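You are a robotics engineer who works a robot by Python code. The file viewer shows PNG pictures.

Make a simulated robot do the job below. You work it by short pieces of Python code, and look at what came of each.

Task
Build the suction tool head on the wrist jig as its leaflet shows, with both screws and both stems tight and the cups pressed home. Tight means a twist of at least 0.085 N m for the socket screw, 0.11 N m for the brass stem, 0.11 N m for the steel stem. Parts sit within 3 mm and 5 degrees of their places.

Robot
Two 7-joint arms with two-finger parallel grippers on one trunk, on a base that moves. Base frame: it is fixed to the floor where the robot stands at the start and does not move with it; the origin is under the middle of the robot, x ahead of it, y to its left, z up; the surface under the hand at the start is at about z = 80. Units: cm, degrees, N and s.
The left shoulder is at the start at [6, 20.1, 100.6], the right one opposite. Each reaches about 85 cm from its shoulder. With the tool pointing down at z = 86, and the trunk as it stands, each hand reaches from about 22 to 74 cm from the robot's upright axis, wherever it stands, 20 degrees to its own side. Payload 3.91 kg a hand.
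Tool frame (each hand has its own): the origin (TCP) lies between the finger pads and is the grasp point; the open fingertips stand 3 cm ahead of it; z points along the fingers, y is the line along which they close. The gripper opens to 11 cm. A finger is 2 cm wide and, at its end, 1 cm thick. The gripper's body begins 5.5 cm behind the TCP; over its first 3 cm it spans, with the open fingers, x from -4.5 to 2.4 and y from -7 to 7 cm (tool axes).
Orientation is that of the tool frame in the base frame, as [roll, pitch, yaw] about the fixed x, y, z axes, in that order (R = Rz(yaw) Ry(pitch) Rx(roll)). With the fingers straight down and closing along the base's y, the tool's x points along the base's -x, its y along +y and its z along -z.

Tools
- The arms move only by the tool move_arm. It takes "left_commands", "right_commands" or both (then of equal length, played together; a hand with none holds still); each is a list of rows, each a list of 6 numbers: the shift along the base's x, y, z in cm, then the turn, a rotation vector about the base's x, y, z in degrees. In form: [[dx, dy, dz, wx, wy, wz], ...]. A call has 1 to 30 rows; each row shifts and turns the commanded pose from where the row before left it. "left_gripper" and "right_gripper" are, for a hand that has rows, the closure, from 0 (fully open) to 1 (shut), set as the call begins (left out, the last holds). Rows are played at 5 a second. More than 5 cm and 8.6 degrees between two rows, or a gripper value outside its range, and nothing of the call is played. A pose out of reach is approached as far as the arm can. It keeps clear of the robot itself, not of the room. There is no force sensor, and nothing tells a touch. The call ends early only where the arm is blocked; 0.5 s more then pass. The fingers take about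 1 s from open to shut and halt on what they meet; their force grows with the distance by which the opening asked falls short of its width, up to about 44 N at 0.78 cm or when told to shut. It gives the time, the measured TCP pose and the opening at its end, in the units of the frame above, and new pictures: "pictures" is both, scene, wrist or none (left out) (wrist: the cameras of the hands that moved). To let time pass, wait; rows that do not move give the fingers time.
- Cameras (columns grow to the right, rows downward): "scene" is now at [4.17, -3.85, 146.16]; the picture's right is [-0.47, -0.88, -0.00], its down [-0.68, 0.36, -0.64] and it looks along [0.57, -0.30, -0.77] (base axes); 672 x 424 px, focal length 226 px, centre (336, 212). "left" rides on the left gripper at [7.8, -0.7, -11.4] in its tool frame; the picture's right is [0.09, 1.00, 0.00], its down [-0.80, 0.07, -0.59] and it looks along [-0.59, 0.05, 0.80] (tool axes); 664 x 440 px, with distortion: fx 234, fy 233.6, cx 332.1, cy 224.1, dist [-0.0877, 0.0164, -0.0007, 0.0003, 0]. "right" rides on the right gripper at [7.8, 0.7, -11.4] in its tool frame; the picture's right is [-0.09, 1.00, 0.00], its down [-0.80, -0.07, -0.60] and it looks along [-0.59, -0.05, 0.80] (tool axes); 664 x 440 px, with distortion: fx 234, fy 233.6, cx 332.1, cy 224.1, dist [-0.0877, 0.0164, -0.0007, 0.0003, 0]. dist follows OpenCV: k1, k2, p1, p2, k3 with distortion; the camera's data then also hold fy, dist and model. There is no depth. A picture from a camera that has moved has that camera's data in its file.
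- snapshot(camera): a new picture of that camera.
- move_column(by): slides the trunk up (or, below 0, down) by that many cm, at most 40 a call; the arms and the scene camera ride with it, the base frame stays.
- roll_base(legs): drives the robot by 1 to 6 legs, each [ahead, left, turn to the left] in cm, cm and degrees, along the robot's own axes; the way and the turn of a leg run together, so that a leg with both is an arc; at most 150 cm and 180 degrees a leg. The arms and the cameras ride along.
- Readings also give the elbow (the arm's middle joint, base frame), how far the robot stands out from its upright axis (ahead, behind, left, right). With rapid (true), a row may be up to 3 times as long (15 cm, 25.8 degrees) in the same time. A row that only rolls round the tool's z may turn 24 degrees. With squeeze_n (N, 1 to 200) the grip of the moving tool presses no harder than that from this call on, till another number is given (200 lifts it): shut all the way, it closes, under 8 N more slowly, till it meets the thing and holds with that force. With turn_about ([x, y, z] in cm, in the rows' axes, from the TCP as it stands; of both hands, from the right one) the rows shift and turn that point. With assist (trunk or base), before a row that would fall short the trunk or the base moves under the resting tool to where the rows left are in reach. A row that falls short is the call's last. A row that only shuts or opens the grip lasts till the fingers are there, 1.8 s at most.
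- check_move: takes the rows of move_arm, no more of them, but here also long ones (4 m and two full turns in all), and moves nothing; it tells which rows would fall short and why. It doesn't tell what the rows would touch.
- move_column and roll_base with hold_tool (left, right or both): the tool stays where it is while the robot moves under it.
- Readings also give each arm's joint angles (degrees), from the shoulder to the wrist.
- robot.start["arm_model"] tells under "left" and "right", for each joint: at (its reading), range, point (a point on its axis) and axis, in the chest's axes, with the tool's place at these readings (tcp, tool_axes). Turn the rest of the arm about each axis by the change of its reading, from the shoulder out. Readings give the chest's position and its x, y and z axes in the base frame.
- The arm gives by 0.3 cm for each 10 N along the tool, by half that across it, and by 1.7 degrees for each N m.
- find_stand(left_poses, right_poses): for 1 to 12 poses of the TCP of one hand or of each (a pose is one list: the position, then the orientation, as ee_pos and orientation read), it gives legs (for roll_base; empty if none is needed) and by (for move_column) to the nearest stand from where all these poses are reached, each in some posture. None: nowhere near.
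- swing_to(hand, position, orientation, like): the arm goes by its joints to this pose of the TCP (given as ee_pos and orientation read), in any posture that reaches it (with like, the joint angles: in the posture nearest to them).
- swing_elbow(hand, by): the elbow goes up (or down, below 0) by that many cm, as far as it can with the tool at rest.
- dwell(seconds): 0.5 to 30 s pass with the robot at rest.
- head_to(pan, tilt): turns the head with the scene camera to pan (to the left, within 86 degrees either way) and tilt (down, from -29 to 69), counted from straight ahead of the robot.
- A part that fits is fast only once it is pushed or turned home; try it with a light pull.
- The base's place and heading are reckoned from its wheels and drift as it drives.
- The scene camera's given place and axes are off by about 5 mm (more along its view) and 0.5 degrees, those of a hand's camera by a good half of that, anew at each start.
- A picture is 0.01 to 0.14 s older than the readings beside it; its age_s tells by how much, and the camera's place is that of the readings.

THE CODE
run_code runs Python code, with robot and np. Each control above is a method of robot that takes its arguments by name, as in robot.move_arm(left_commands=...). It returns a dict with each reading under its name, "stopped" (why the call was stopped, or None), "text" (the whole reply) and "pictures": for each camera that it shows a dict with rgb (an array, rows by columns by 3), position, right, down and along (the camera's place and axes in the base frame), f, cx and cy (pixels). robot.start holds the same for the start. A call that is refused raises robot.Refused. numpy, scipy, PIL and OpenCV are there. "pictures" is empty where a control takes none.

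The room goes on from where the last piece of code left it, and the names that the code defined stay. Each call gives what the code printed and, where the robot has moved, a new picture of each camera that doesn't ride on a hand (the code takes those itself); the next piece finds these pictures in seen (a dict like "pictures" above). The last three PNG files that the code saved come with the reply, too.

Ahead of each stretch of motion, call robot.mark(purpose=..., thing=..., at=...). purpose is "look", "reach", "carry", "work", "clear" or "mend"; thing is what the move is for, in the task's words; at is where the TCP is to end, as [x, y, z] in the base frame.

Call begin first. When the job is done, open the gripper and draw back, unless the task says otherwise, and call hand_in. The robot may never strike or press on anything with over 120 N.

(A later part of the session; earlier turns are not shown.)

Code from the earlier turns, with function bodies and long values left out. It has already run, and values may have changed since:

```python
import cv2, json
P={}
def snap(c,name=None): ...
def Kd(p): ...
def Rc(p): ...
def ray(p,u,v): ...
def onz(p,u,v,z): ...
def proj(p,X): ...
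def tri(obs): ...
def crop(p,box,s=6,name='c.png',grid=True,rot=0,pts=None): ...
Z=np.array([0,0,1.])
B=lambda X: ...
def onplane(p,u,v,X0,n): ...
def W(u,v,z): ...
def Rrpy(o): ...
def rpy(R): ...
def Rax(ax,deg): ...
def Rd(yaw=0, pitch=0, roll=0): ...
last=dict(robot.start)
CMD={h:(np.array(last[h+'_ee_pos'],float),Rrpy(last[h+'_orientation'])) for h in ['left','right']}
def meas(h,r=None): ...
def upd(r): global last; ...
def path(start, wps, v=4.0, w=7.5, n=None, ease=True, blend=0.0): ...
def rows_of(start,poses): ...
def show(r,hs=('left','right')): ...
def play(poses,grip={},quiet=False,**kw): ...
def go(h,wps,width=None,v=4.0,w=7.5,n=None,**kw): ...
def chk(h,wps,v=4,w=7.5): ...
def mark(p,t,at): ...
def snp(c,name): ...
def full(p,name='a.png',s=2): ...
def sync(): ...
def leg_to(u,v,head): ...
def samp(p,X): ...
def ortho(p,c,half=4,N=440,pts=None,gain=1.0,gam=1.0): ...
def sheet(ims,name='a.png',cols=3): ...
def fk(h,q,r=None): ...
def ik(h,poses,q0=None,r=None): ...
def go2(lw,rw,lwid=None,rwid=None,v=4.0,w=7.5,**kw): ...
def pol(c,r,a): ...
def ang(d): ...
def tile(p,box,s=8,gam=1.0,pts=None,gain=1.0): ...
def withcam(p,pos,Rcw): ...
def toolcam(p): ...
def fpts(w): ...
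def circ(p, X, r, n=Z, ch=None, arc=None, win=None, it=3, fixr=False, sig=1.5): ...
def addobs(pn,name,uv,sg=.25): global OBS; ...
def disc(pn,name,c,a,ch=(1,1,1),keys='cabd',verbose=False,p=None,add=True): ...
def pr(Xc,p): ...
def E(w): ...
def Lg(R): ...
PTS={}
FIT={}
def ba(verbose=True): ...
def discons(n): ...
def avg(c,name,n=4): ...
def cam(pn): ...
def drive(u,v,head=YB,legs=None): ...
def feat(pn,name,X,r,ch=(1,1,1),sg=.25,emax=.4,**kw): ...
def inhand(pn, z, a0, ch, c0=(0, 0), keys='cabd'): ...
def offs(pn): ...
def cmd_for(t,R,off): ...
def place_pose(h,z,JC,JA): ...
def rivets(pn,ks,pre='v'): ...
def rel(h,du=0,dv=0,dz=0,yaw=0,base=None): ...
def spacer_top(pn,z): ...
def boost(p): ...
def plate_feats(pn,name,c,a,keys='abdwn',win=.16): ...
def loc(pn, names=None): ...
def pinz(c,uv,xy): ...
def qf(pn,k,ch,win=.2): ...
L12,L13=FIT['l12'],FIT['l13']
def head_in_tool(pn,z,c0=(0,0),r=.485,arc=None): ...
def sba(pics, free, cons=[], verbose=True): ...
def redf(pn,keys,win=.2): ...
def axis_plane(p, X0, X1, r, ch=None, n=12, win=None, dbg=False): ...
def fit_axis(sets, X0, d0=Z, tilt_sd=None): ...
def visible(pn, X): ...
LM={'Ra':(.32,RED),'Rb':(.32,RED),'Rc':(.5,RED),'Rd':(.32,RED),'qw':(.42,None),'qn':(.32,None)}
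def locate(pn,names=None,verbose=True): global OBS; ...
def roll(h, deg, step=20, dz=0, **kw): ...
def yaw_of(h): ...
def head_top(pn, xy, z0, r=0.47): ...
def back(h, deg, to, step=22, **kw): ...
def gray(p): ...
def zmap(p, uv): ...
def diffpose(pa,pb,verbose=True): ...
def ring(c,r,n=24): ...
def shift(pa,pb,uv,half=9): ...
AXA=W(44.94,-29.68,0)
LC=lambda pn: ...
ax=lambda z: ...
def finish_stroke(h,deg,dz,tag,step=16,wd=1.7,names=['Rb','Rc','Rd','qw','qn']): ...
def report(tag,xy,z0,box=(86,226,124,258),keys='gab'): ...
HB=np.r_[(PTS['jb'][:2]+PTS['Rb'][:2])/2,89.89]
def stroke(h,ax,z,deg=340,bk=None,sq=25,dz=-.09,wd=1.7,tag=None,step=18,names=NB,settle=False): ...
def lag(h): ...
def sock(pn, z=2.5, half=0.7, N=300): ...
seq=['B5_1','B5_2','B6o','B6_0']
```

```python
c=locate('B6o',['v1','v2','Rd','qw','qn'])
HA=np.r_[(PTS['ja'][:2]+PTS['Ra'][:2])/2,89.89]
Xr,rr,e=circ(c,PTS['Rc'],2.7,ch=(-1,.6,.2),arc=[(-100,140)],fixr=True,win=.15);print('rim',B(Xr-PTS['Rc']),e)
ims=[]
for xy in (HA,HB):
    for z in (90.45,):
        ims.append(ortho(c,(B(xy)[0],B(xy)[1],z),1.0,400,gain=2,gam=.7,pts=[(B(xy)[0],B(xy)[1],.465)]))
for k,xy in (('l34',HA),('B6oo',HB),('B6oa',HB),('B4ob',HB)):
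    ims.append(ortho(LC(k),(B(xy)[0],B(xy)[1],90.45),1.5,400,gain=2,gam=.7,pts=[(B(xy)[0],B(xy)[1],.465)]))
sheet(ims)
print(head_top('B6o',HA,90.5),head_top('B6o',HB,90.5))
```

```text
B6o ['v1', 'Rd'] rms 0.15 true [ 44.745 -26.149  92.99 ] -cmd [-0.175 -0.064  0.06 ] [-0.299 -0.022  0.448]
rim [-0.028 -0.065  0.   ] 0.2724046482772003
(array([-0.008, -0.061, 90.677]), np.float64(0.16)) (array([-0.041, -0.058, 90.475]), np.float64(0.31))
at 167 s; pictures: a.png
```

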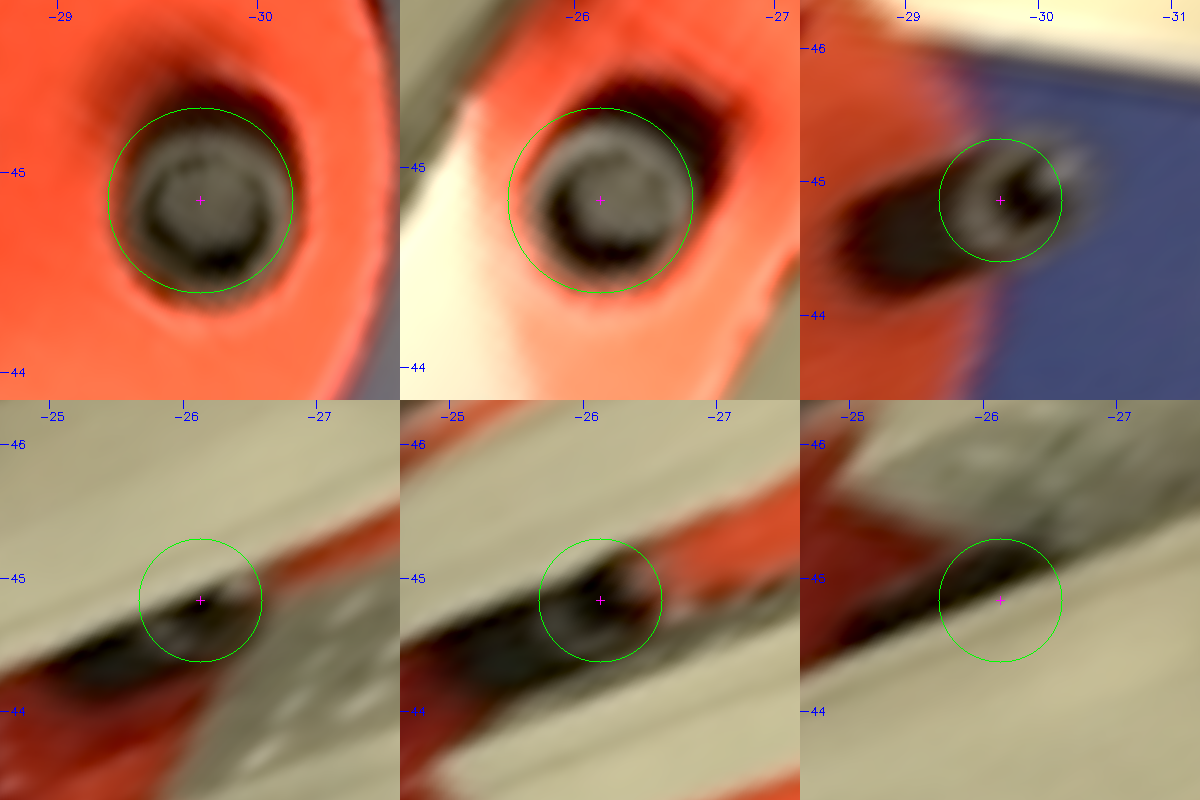

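```python
seq=['B6_2']
for i in range(3,9):
    roll('right',15,15,quiet=True);print(lag('right'));avg('right','B6_%d'%i,6);seq.append('B6_%d'%i)
    if Lg(meas('right')[1]@CMD['right'][1].T)[2]>2.2: break
sheet([sock(k) for k in seq],cols=4)
```

```text
yaw 105 lag read 1.10 joints 1.03 w 0.83 dz 0.07
yaw 90 lag read 0.90 joints 0.88 w 0.83 dz 0.07
yaw 75 lag read 1.20 joints 1.08 w 0.83 dz 0.06
yaw 60 lag read 0.50 joints 0.53 w 0.83 dz 0.06
yaw 45 lag read 0.80 joints 0.78 w 0.83 dz 0.06
yaw 30 lag read 0.80 joints 0.88 w 0.84 dz -0.01
at 172 s; pictures: scene, a.png
```

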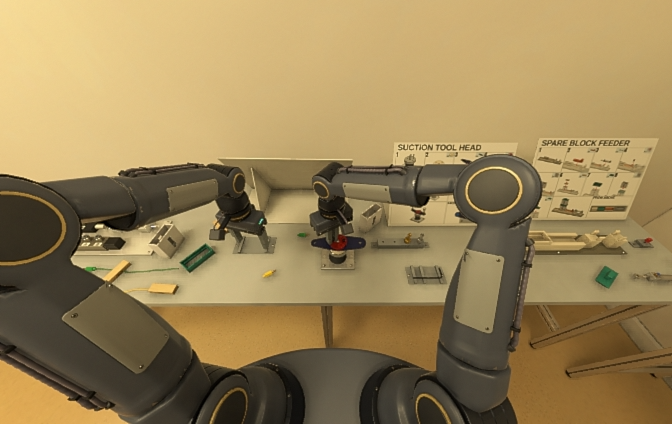

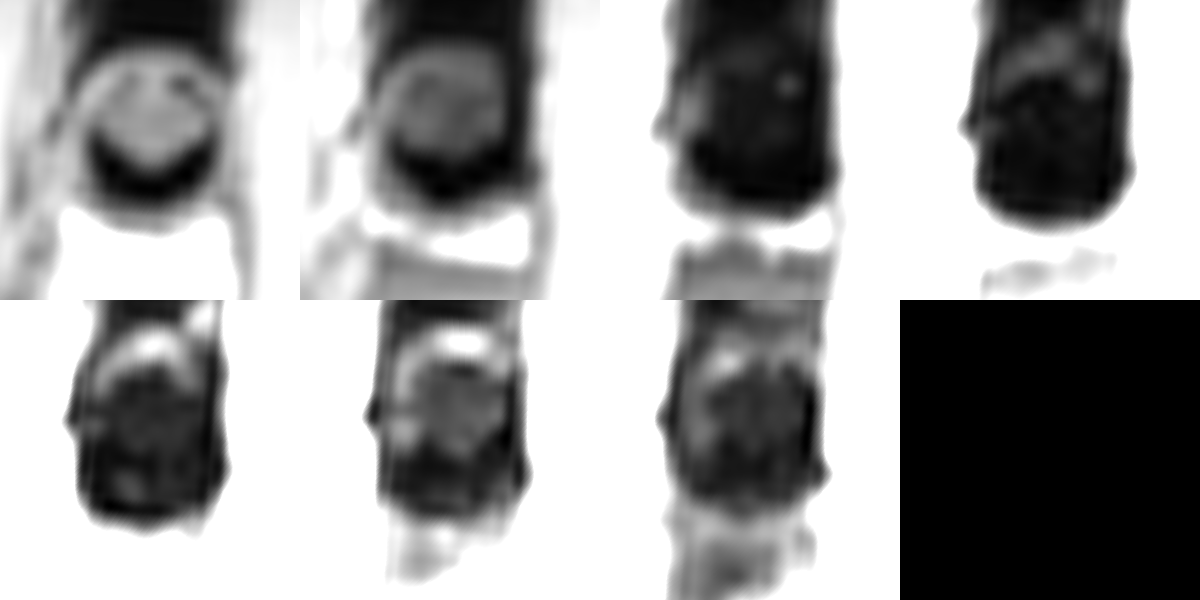

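```python
roll('right',120,15,quiet=True);print(lag('right'),last['stopped'])
avg('right','B6e',4)
play({'right':[CMD['right']]},{'right':1-1.7/11},quiet=True);print('open',lag('right'))
avg('left','B6eo',4)
roll('right',-240,22,quiet=True);print('back',lag('right'))
avg('right','B7o',10);avg('left','B7oo',4)
play({'right':[CMD['right']]},{'right':1},quiet=True,squeeze_n=200);print(lag('right'))
seq=['B6o','B7o','B7_0'];avg('right','B7_0',10)
for i in range(1,3):
    roll('right',15,15,quiet=True);print(lag('right'));avg('right','B7_%d'%i,10);seq.append('B7_%d'%i)
sheet([sock(k) for k in seq],cols=5)
sheet([ortho(LC(k),(B(HB)[0],B(HB)[1],90.45),1.5,400,gain=2,gam=.7,pts=[(B(HB)[0],B(HB)[1],.465)]) for k in ('B6oo','B7oo')],'b.png')
```

```text
yaw -90 lag read 0.50 joints 0.52 w 0.85 dz 0.08 None
open yaw -90 lag read 0.20 joints 0.17 w 1.67 dz 0.04
back yaw 150 lag read 0.80 joints 0.77 w 1.66 dz 0.05
yaw 150 lag read 0.60 joints 0.65 w 0.87 dz 0.01
yaw 135 lag read 0.50 joints 0.72 w 0.86 dz 0.00
yaw 120 lag read 0.30 joints 0.36 w 0.84 dz 0.01
at 182 s; pictures: scene, a.png, b.png
```

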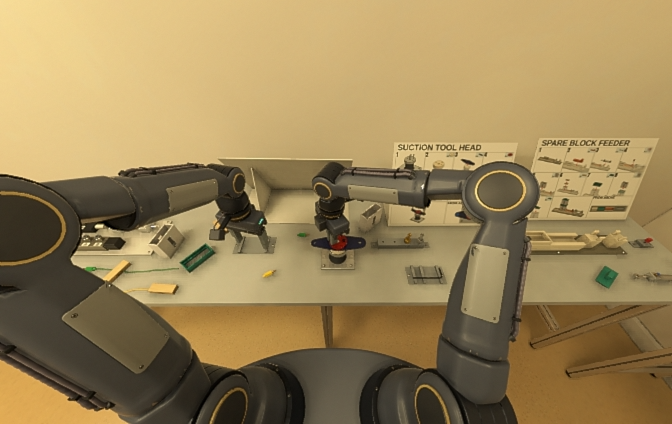

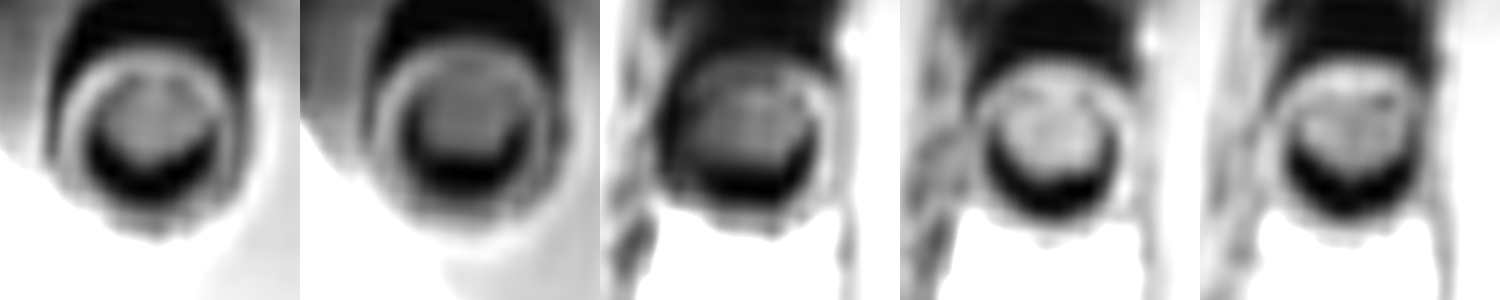

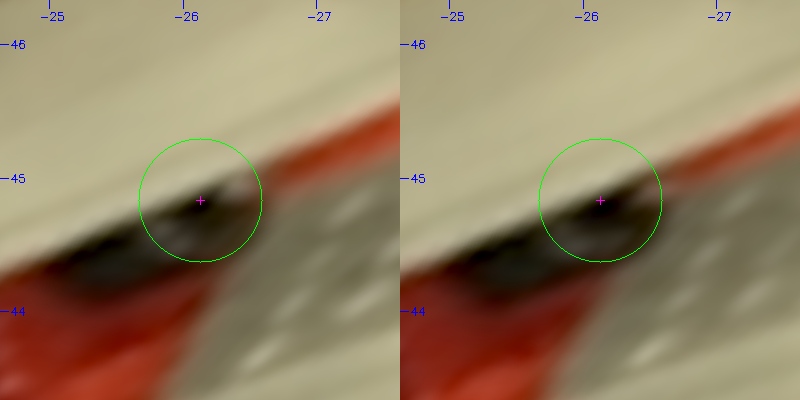

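```python
play({'right':[CMD['right']]*3},{'right':1},quiet=True,squeeze_n=10);print(lag('right'))
avg('right','Bp0',6);avg('left','Bp0o',6)
go('right',[rel('right',0,0,.3)],n=3,quiet=True);print(lag('right'))
avg('right','Bp1',6);avg('left','Bp1o',6)
print('head in hand',shift('Bp0','Bp1',(331,195),5));diffpose('Bp0','Bp1')
print('finger seen from left',shift('Bp0o','Bp1o',(113,240),5),shift('Bp0o','Bp1o',(93,229),5))
sheet([sock('Bp0'),sock('Bp1')])
```

```text
yaw 120 lag read 0.20 joints 0.15 w 0.89 dz 0.01
yaw 120 lag read 0.30 joints 0.19 w 0.89 dz -0.28
head in hand [-0.004 -0.167  0.946]
Bp0 -> Bp1 36 med 0.06 shift [-0.002  0.004  0.016] turn [0.026 0.057 0.039]
finger seen from left [-0.332 -0.118  0.997] [-0.314 -0.056  0.998]
at 183 s; pictures: scene, a.png
```

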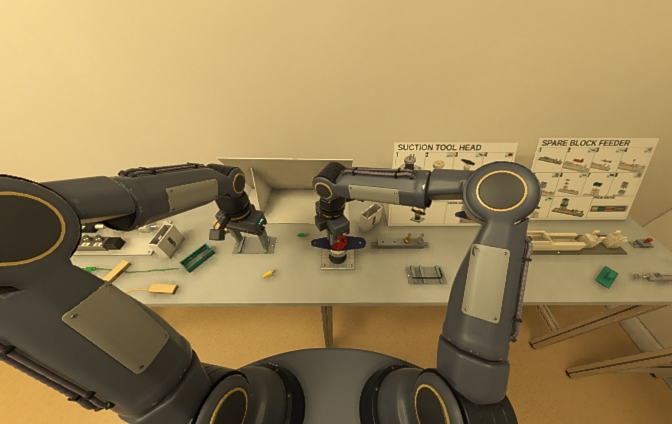

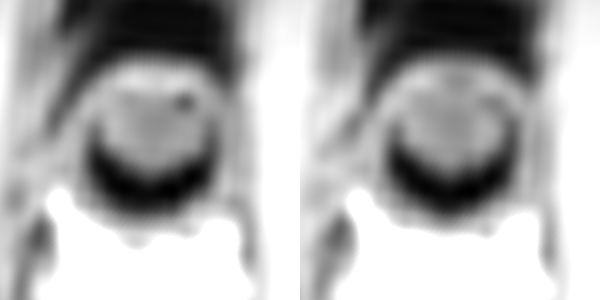

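```python
go('right',[rel('right',0,0,.3)],n=3,quiet=True);print(lag('right'))
avg('right','Bp2',6);avg('left','Bp2o',6)
print('head in hand',shift('Bp0','Bp2',(331,195),5));diffpose('Bp0','Bp2')
print('finger seen from left',shift('Bp0o','Bp2o',(113,240),5),shift('Bp0o','Bp2o',(93,229),5))
sheet([sock('Bp0'),sock('Bp2')])
```

```text
yaw 120 lag read 0.20 joints 0.22 w 0.87 dz -0.33
head in hand [-0.175 -2.504  0.934]
Bp0 -> Bp2 36 med 0.09 shift [-0.022  0.022  0.28 ] turn [ 0.063  0.013 -0.023]
finger seen from left [-1.901  1.329  0.988] [-2.194  1.743  0.982]
at 184 s; pictures: scene, a.png
```

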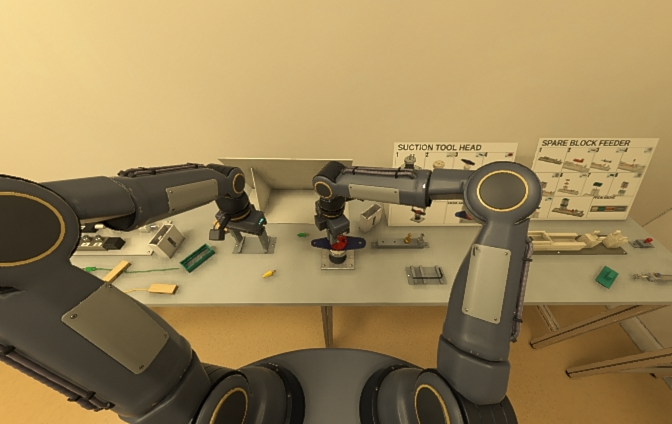

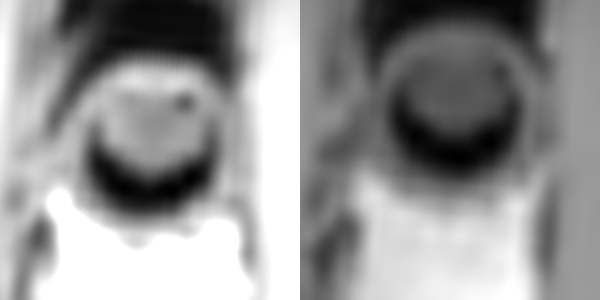

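```python
def poses_roll(start,p_wps,deg,n):
    # positions along waypoints while the tool rolls by deg about its z (deg>0 clockwise)
    ps=path((start[0],np.eye(3)),[(p,np.eye(3)) for p in p_wps],v=1,n=n,ease=False)
    return [(q[0],start[1]@Rax(Z,deg*(i+1)/n)) for i,q in enumerate(ps)]
mark('reach','first socket screw',np.r_[AXA[:2],92.95])
AXA=W(44.95,-29.68,0)
c0=CMD['right'][0]
play({'right':[CMD['right']]},{'right':1-1.7/11},quiet=True,squeeze_n=200)
play({'right':poses_roll(CMD['right'],[np.r_[c0[:2],94.3],np.r_[AXA[:2],94.3],np.r_[AXA[:2],92.98]],-105,14)})
mark('work','first socket screw',CMD['right'][0])
play({'right':[CMD['right']]},{'right':1},quiet=True,squeeze_n=200);print(lag('right'))
avg('right','A4g',6)
finish_stroke('right',340,-.06,'A4',18,1.7,['Rc','Rd','v1','v2'])
sheet([sock(k) for k in ('A4g','A4a','A4b')]+[ortho(LC('A4ob'),(B(HA)[0],B(HA)[1],90.45),1.5,300,gain=2,gam=.7,pts=[(B(HA)[0],B(HA)[1],.465)])],cols=4)
```

```text
right uvz [ 45.029 -29.642  92.96 ] err [ 0.079  0.038 -0.02 ] rot [-0.03 -0.07  0.7 ] w 1.73 j [10.4, 54.6, 61.3, 93.4, -60.7, 83.1, -158.5]
yaw -135 lag read 0.60 joints 0.68 w 0.82 dz 0.03
width 0.82 yaw -115.00003342502777 j [-31.8, 37.7, -5.6, 93.3, -16.9, 59.4, 151.8] None
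A4a ['Rc', 'Rd', 'v1'] rms 0.13 true [ 44.842 -29.733  93.02 ] -cmd [-0.108 -0.053  0.1  ] [-0.112 -0.127  0.416]
A4b ['Rc', 'v1'] rms 0.17 true [ 44.969 -29.68   93.007] -cmd [ 0.019 -0.     0.087] [-0.196 -0.012  0.083]
at 194 s; pictures: scene, a.png
```

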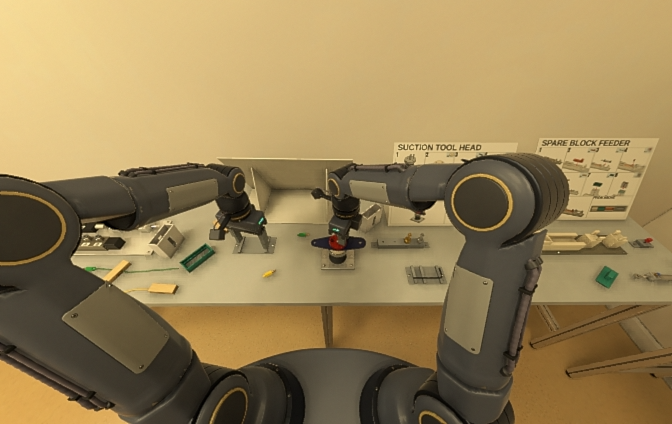

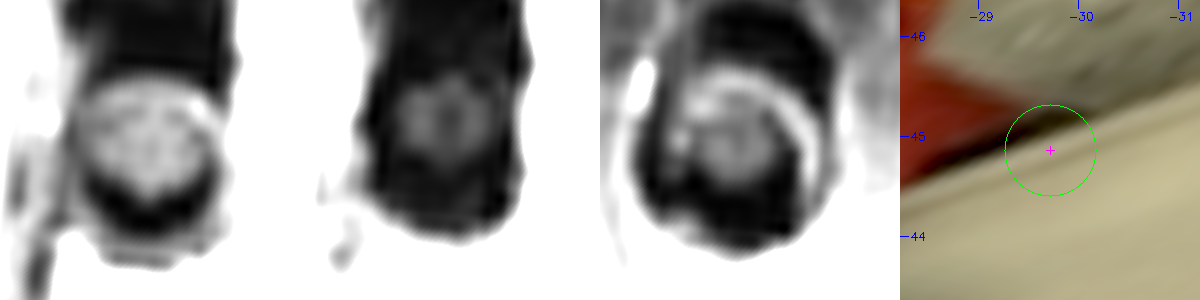

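```python
AXA=W(44.93,-29.69,0)
roll('right',-340,22,quiet=True)
play({'right':[(np.r_[AXA[:2],92.92],CMD['right'][1])]},{'right':1},quiet=True,squeeze_n=200);print(lag('right'))
avg('right','A5g',8)
roll('right',75,15,quiet=True);print(lag('right'));avg('right','A5_0',8)
roll('right',30,15,quiet=True);print(lag('right'));avg('right','A5_1',8)
sheet([sock(k) for k in ('A4g','A5g','A5_0','A5_1')],cols=4)
```

```text
yaw -135 lag read 0.60 joints 0.75 w 0.87 dz 0.08
yaw 150 lag read 0.60 joints 0.58 w 0.86 dz 0.14
yaw 120 lag read 0.60 joints 0.70 w 0.86 dz 0.14
at 201 s; pictures: scene, a.png
```

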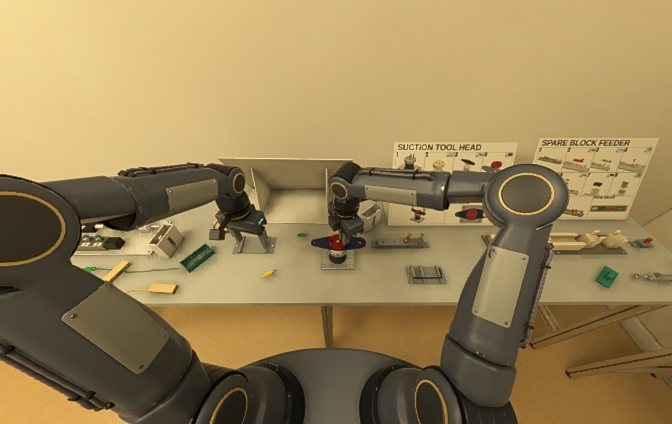

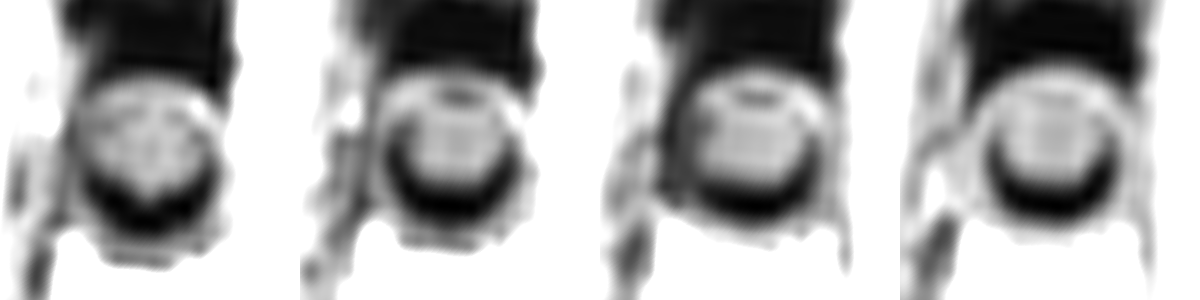

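```python
roll('right',230,16,quiet=True);print(lag('right'),last['stopped'])
play({'right':[CMD['right']]},{'right':1-1.7/11},quiet=True);print('open',lag('right'))
roll('right',-260,22,quiet=True)
avg('right','A6o',10);avg('left','A6oo',4)
play({'right':[CMD['right']]},{'right':1},quiet=True,squeeze_n=200);print(lag('right'))
seq=['A5_0','A6o','A6_0'];avg('right','A6_0',10)
for i in range(1,3):
    roll('right',15,15,quiet=True);print(lag('right'));avg('right','A6_%d'%i,10);seq.append('A6_%d'%i)
sheet([sock(k) for k in seq],cols=5)
```

```text
yaw -110 lag read 0.60 joints 0.55 w 0.87 dz 0.14 None
open yaw -110 lag read 0.60 joints 0.37 w 1.66 dz 0.06
yaw 150 lag read 0.50 joints 0.53 w 0.88 dz -0.02
yaw 135 lag read 0.80 joints 0.74 w 0.89 dz 0.06
yaw 120 lag read 0.60 joints 0.64 w 0.87 dz 0.07
at 211 s; pictures: scene, a.png
```

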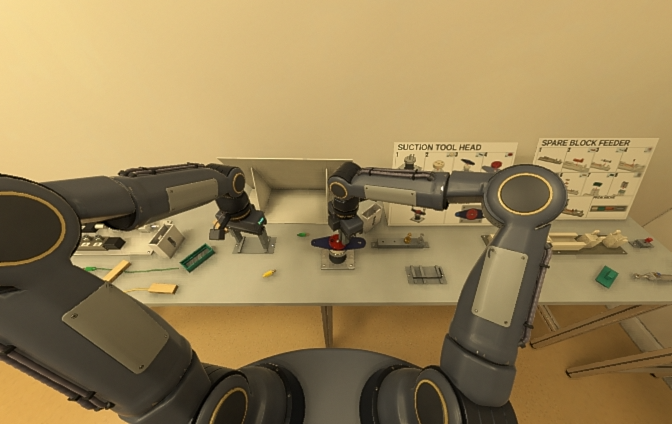

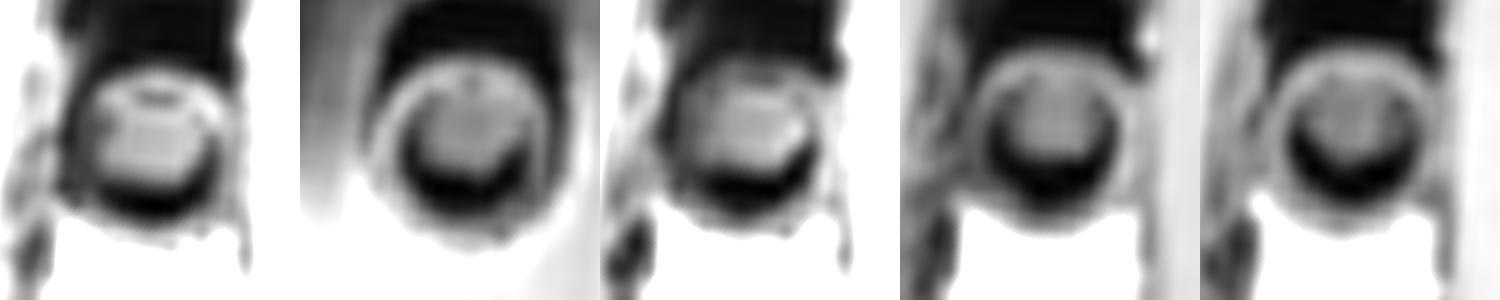

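```python
mark('clear','first socket screw',rel('right',0,0,2.5)[0])
play({'right':[CMD['right']]},{'right':1-1.8/11},quiet=True)
off=(W(-.05,.0,.03),E(W(-.2,.1,.2)))
T=cmd_for(W(50.1,-51.66,90.6),Rd(90),off)
mark('reach','brass stem',T[0])
go('right',[rel('right',0,-.3,2.0)],v=2,quiet=True)
go('right',[(W(48,-42,95.5),Rd(100)),(T[0]+2*Z,T[1]),T],width=3.6,v=3.8)
r40=avg('right','r40');l40=avg('left','l40')
full(r40,'a.png');sheet([tile(r40,(290,90,380,220),7,gam=.7),tile(l40,(50,215,130,275),9,gam=.6)],'b.png')
```

```text
right uvz [ 50.137 -51.8    90.68 ] err [-0.013 -0.14   0.11 ] rot [-0.1  0.4  0.7] w 3.55 j [26.4, 37.5, 37.4, 90.1, -45.3, 68.8, -64.2]
at 214 s; pictures: scene, a.png, b.png
```

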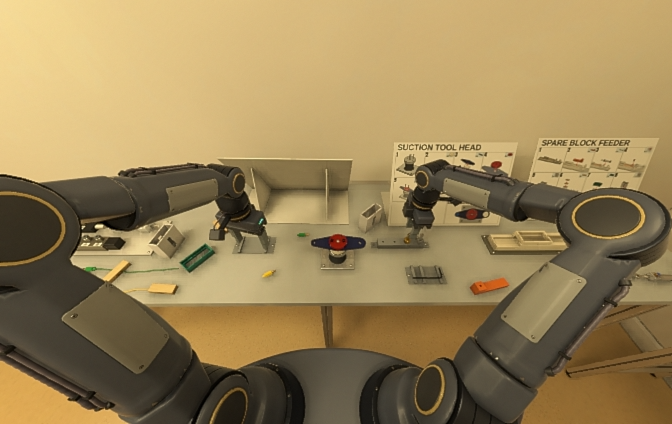

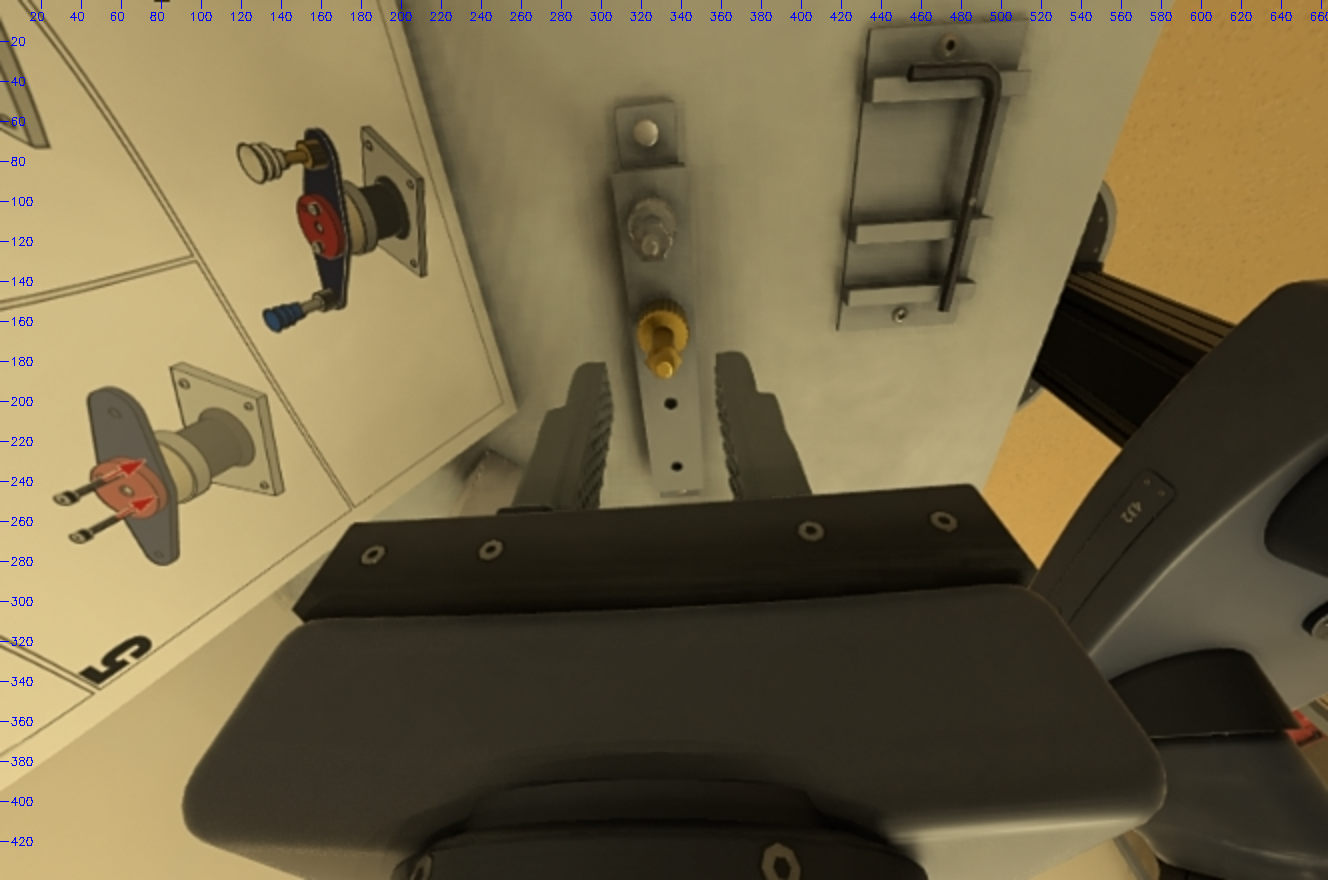

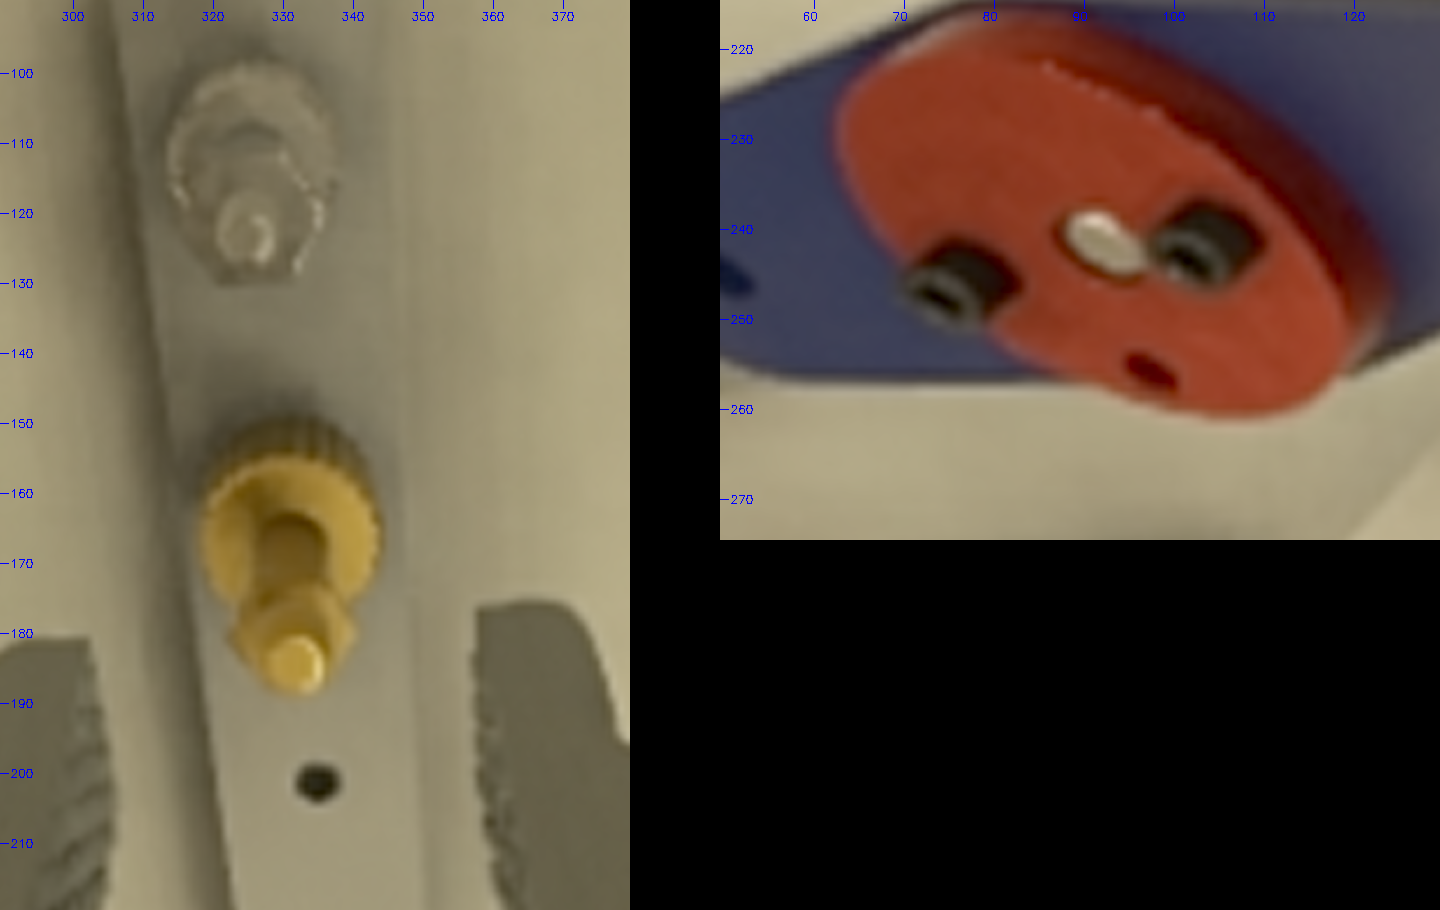

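```python
PTS['h1']=W(50.01,-43.665,82.05);PTS['h2']=W(50.055,-47.66,82.05)
LM['h1']=(.29,(1,1,1));LM['h2']=(.29,(1,1,1))
_vis=visible
visible=lambda pn,X: True
c=locate('r40',['h1','h2']);visible=_vis
X,e=tri([(c,331.8,184.7),(L13,562,216),(L12,560.3,171.2)]);print('brass tip',B(X),e);BT=X
X,e=tri([(c,324.7,123.2),(L13,584.5,229),(L12,583.3,186.3)]);print('steel tip',B(X),e);ST=X
for z in (83.2,83.4,83.6):
    X,r,e=circ(c,np.r_[BT[:2],z],1.05,ch=(-1,-.7,0),arc=[(-110,110)]);print(z,B(X),r,e)
def side(p,xy,z0,z1,half=2,s=70,**kw):
    # view of the upright plane through the axis that faces the camera
    d=np.r_[(np.array(xy[:2])-p['position'][:2]),0];d/=np.linalg.norm(d);e=np.cross(d,Z)
    zs=z1-(np.arange(int((z1-z0)*s))+.5)/s;xs=(np.arange(int(2*half*s))+.5)/s-half
    X=np.r_[xy[:2],0][None,None]+zs[:,None,None]*Z+xs[None,:,None]*e
    a=np.ascontiguousarray((255*(np.clip(samp(p,X)*kw.get('gain',1),0,255)/255)**kw.get('gam',.7)).astype(np.uint8))
    for z in np.arange(np.ceil(z0*2)/2,z1,.5):
        y=int((z1-z)*s);cv2.line(a,(0,y),(12,y),(0,0,255),1);cv2.putText(a,'%.1f'%z,(14,y+4),0,.38,(0,0,255),1)
    for x in np.arange(-int(half*2)/2,half+.01,.5): cv2.line(a,(int((x+half)*s),0),(int((x+half)*s),14 if abs(x)<.01 else 7),(0,0,255),1)
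    return a
sheet([side(L13,BT,80.5,89),side(FIT['r28'],BT,80.5,89),side(L13,ST,80.5,89),side(FIT['r28'],ST,80.5,89),side(c,BT,80.5,89)],cols=5)
sheet([ortho(c,(B(BT)[0],B(BT)[1],83.4),1.8,500,pts=[(B(BT)[0],B(BT)[1],1.0)]),ortho(c,(B(ST)[0],B(ST)[1],83.4),1.8,500,pts=[(B(ST)[0],B(ST)[1],.85)])],'b.png')
```

```text
r40 ['h1', 'h2'] rms 0.04 true [ 50.133 -51.796  90.588] -cmd [-0.017 -0.136  0.018] [-0.166  0.41   0.645]
brass tip [ 50.091 -51.829  86.625] [array([-0.7,  0. ]), array([-0.4,  0.2]), array([-0. ,  0.1])]
steel tip [ 50.158 -56.135  86.66 ] [array([-0.4,  0. ]), array([0.2, 0.1]), array([-0.4,  0.1])]
83.2 [ 50.13  -51.774  83.2  ] 1.0572031062066134 0.17460164553565516
83.4 [ 50.125 -51.855  83.4  ] 1.0473265045503952 0.1877334505698742
83.6 [ 50.117 -51.94   83.6  ] 1.0348229054880191 0.18762457893414586
at 214 s; pictures: a.png, b.png
```

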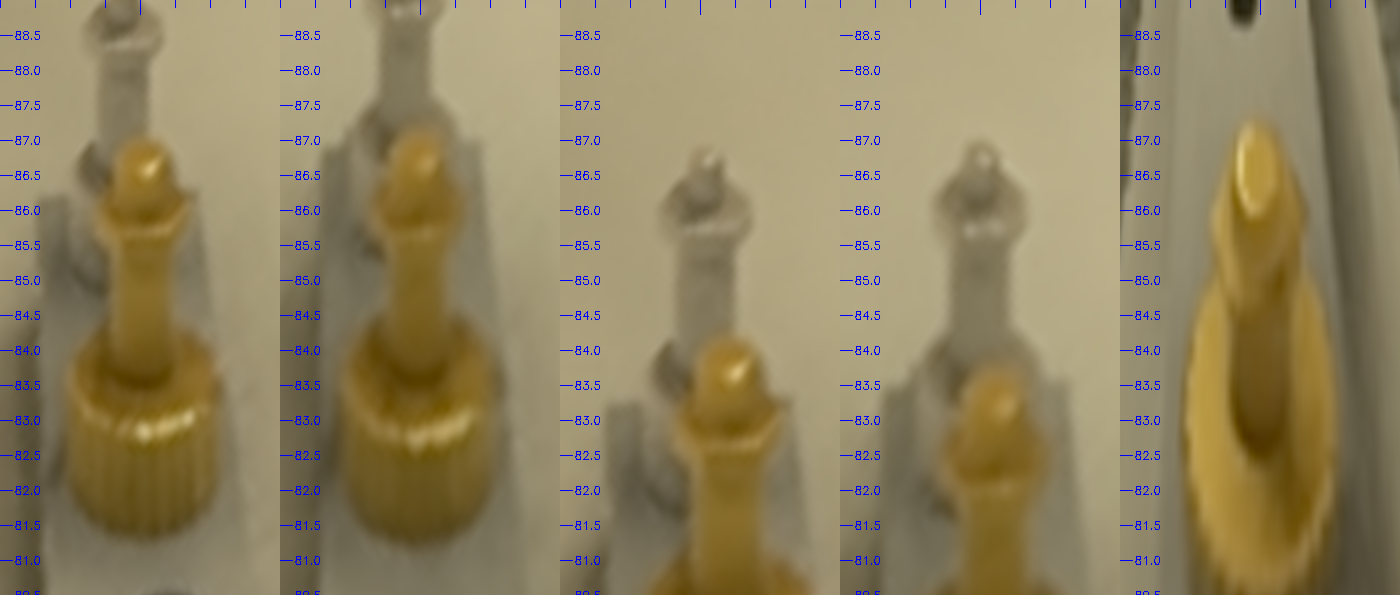

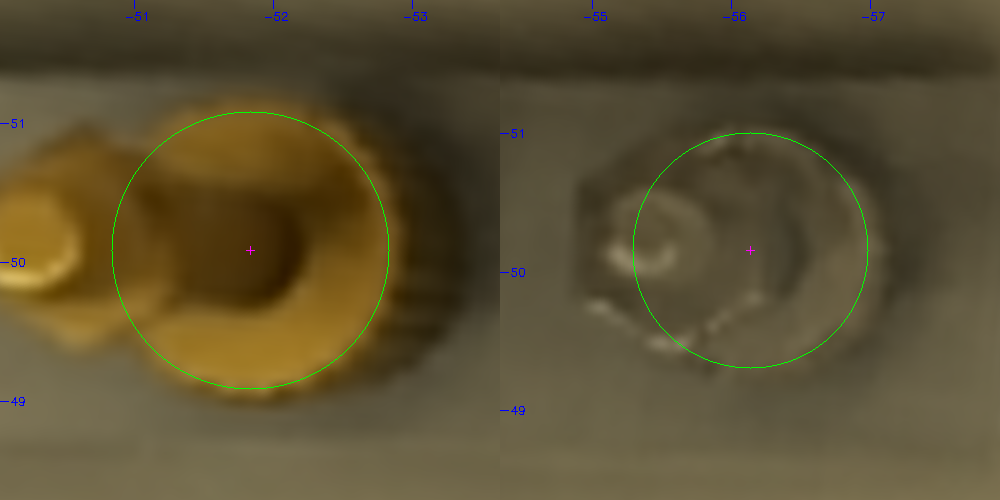

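```python
off=offs('r40');off=(W(-.03,-.08,.02),off[1])
T=cmd_for(W(50.11,-51.89,85.3),Rd(90),off)
mark('reach','brass stem',T[0])
go('right',[(T[0]+3*Z,T[1]),T],width=3.2,v=1.6)
r41=avg('right','r41')
visible=lambda pn,X: True
c=locate('r41',['h1','h2']);visible=_vis
t,R=c['true']
for z in (83.45,83.55,83.65):
    X,r,e=circ(c,W(50.11,-51.89,z),1.05,ch=(-1,-.7,0),arc=[(-80,80)],fixr=True);print(z,B(X),e,R.T@(X-t))
sheet([tile(r41,(290,150,380,250),9,gam=.7,pts=proj(toolcam(r41),[[0,0,-1.5],[0,0,1.75],[0,0,3.25]]))])
```

```text
right uvz [ 50.169 -51.722  85.21 ] err [ 0.029  0.088 -0.07 ] rot [-0.07  0.31  0.75] w 3.23 j [27.5, 42.2, 35.2, 93.0, -50.3, 62.0, -60.8]
r41 [] rms -1.00 true [ 50.104 -51.85   85.136] -cmd [-0.036 -0.04  -0.144] [-0.075  0.28   0.685]
83.45 [ 50.158 -51.855  83.45 ] 0.5368285073476289 [ 0.008 -0.051  1.686]
83.55 [ 50.15  -51.906  83.55 ] 0.5551166690513852 [ 0.059 -0.043  1.586]
83.65 [ 50.151 -51.956  83.65 ] 0.6097767342595648 [ 0.108 -0.044  1.486]
at 216 s; pictures: scene, a.png
```

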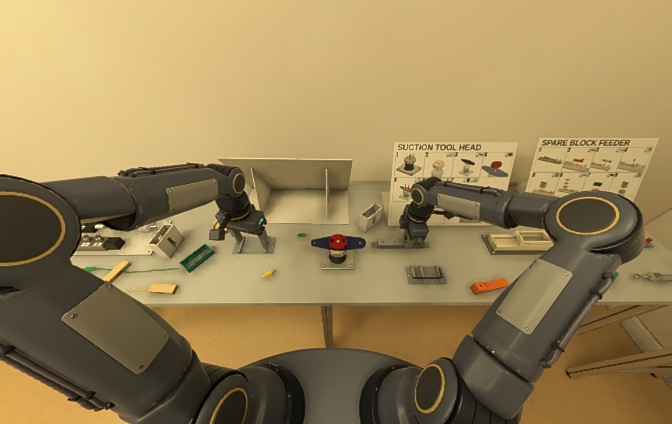

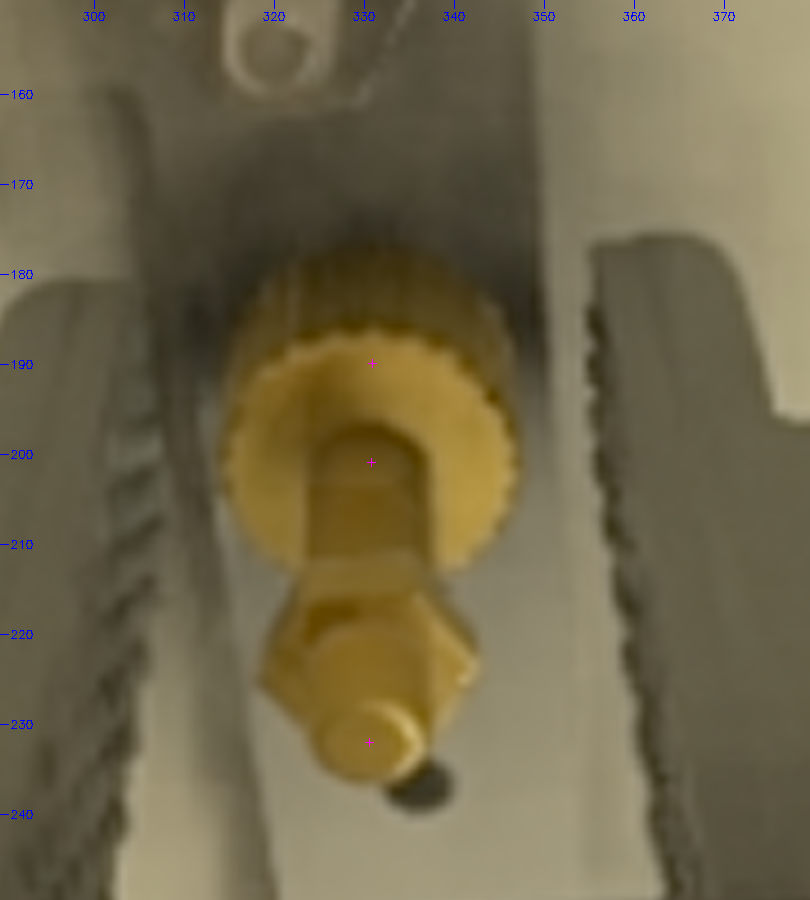

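```python
go('right',[CMD['right']],width=0,squeeze_n=30)
r42=avg('right','r42',2)
# plate ends as they lie now, from the parked left camera
for n,r0,ch in [('qn',.32,(0,0,1)),('qw',.42,(0,0,1))]:
    a=circ(LC('l34'),PTS[n],r0,ch=ch,fixr=True,win=.25)[0];b=circ(LC('l40'),PTS[n],r0,ch=ch,fixr=True,win=.25)[0]
    print(n,B(b-a));PTS[n]=PTS[n]+(b-a);print(B(PTS[n]))
off=(W(-.07,-.02,.04),E(W(-.1,0.1,.5)))
T=cmd_for(PTS['qw']+(3.2+1.7)*Z,Rd(112),off)
mark('carry','brass stem',T[0])
go('right',[rel('right',0,0,2.2)],v=1.1,quiet=True)
go('right',[rel('right',0,.3,5.5),(W(47.5,-43,96.3),Rd(102)),(T[0]+1.3*Z,T[1]),T],v=3.2)
r43=avg('right','r43');l43=avg('left','l43')
full(r43,'a.png');sheet([tile(r43,(290,130,380,250),7,gam=.7),tile(l43,(0,215,80,295),10,gam=.6)],'b.png')
```

```text
right uvz [ 50.169 -51.852  85.31 ] err [ 0.029 -0.042  0.03 ] rot [0.04 0.51 0.65] w 2.08 j [27.5, 42.3, 35.3, 92.6, -50.1, 62.3, -61.0]
qn [-0.12   0.007  0.   ]
[ 44.798 -20.729  89.095]
qw [0.128 0.041 0.   ]
[ 44.861 -34.7    89.1  ]
right uvz [ 44.972 -34.605  93.89 ] err [ 0.041  0.075 -0.07 ] rot [-0.06  0.55  0.3 ] w 2.08 j [7.8, 39.9, 43.8, 96.4, -45.8, 72.6, -58.6]
at 221 s; pictures: scene, a.png, b.png
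```

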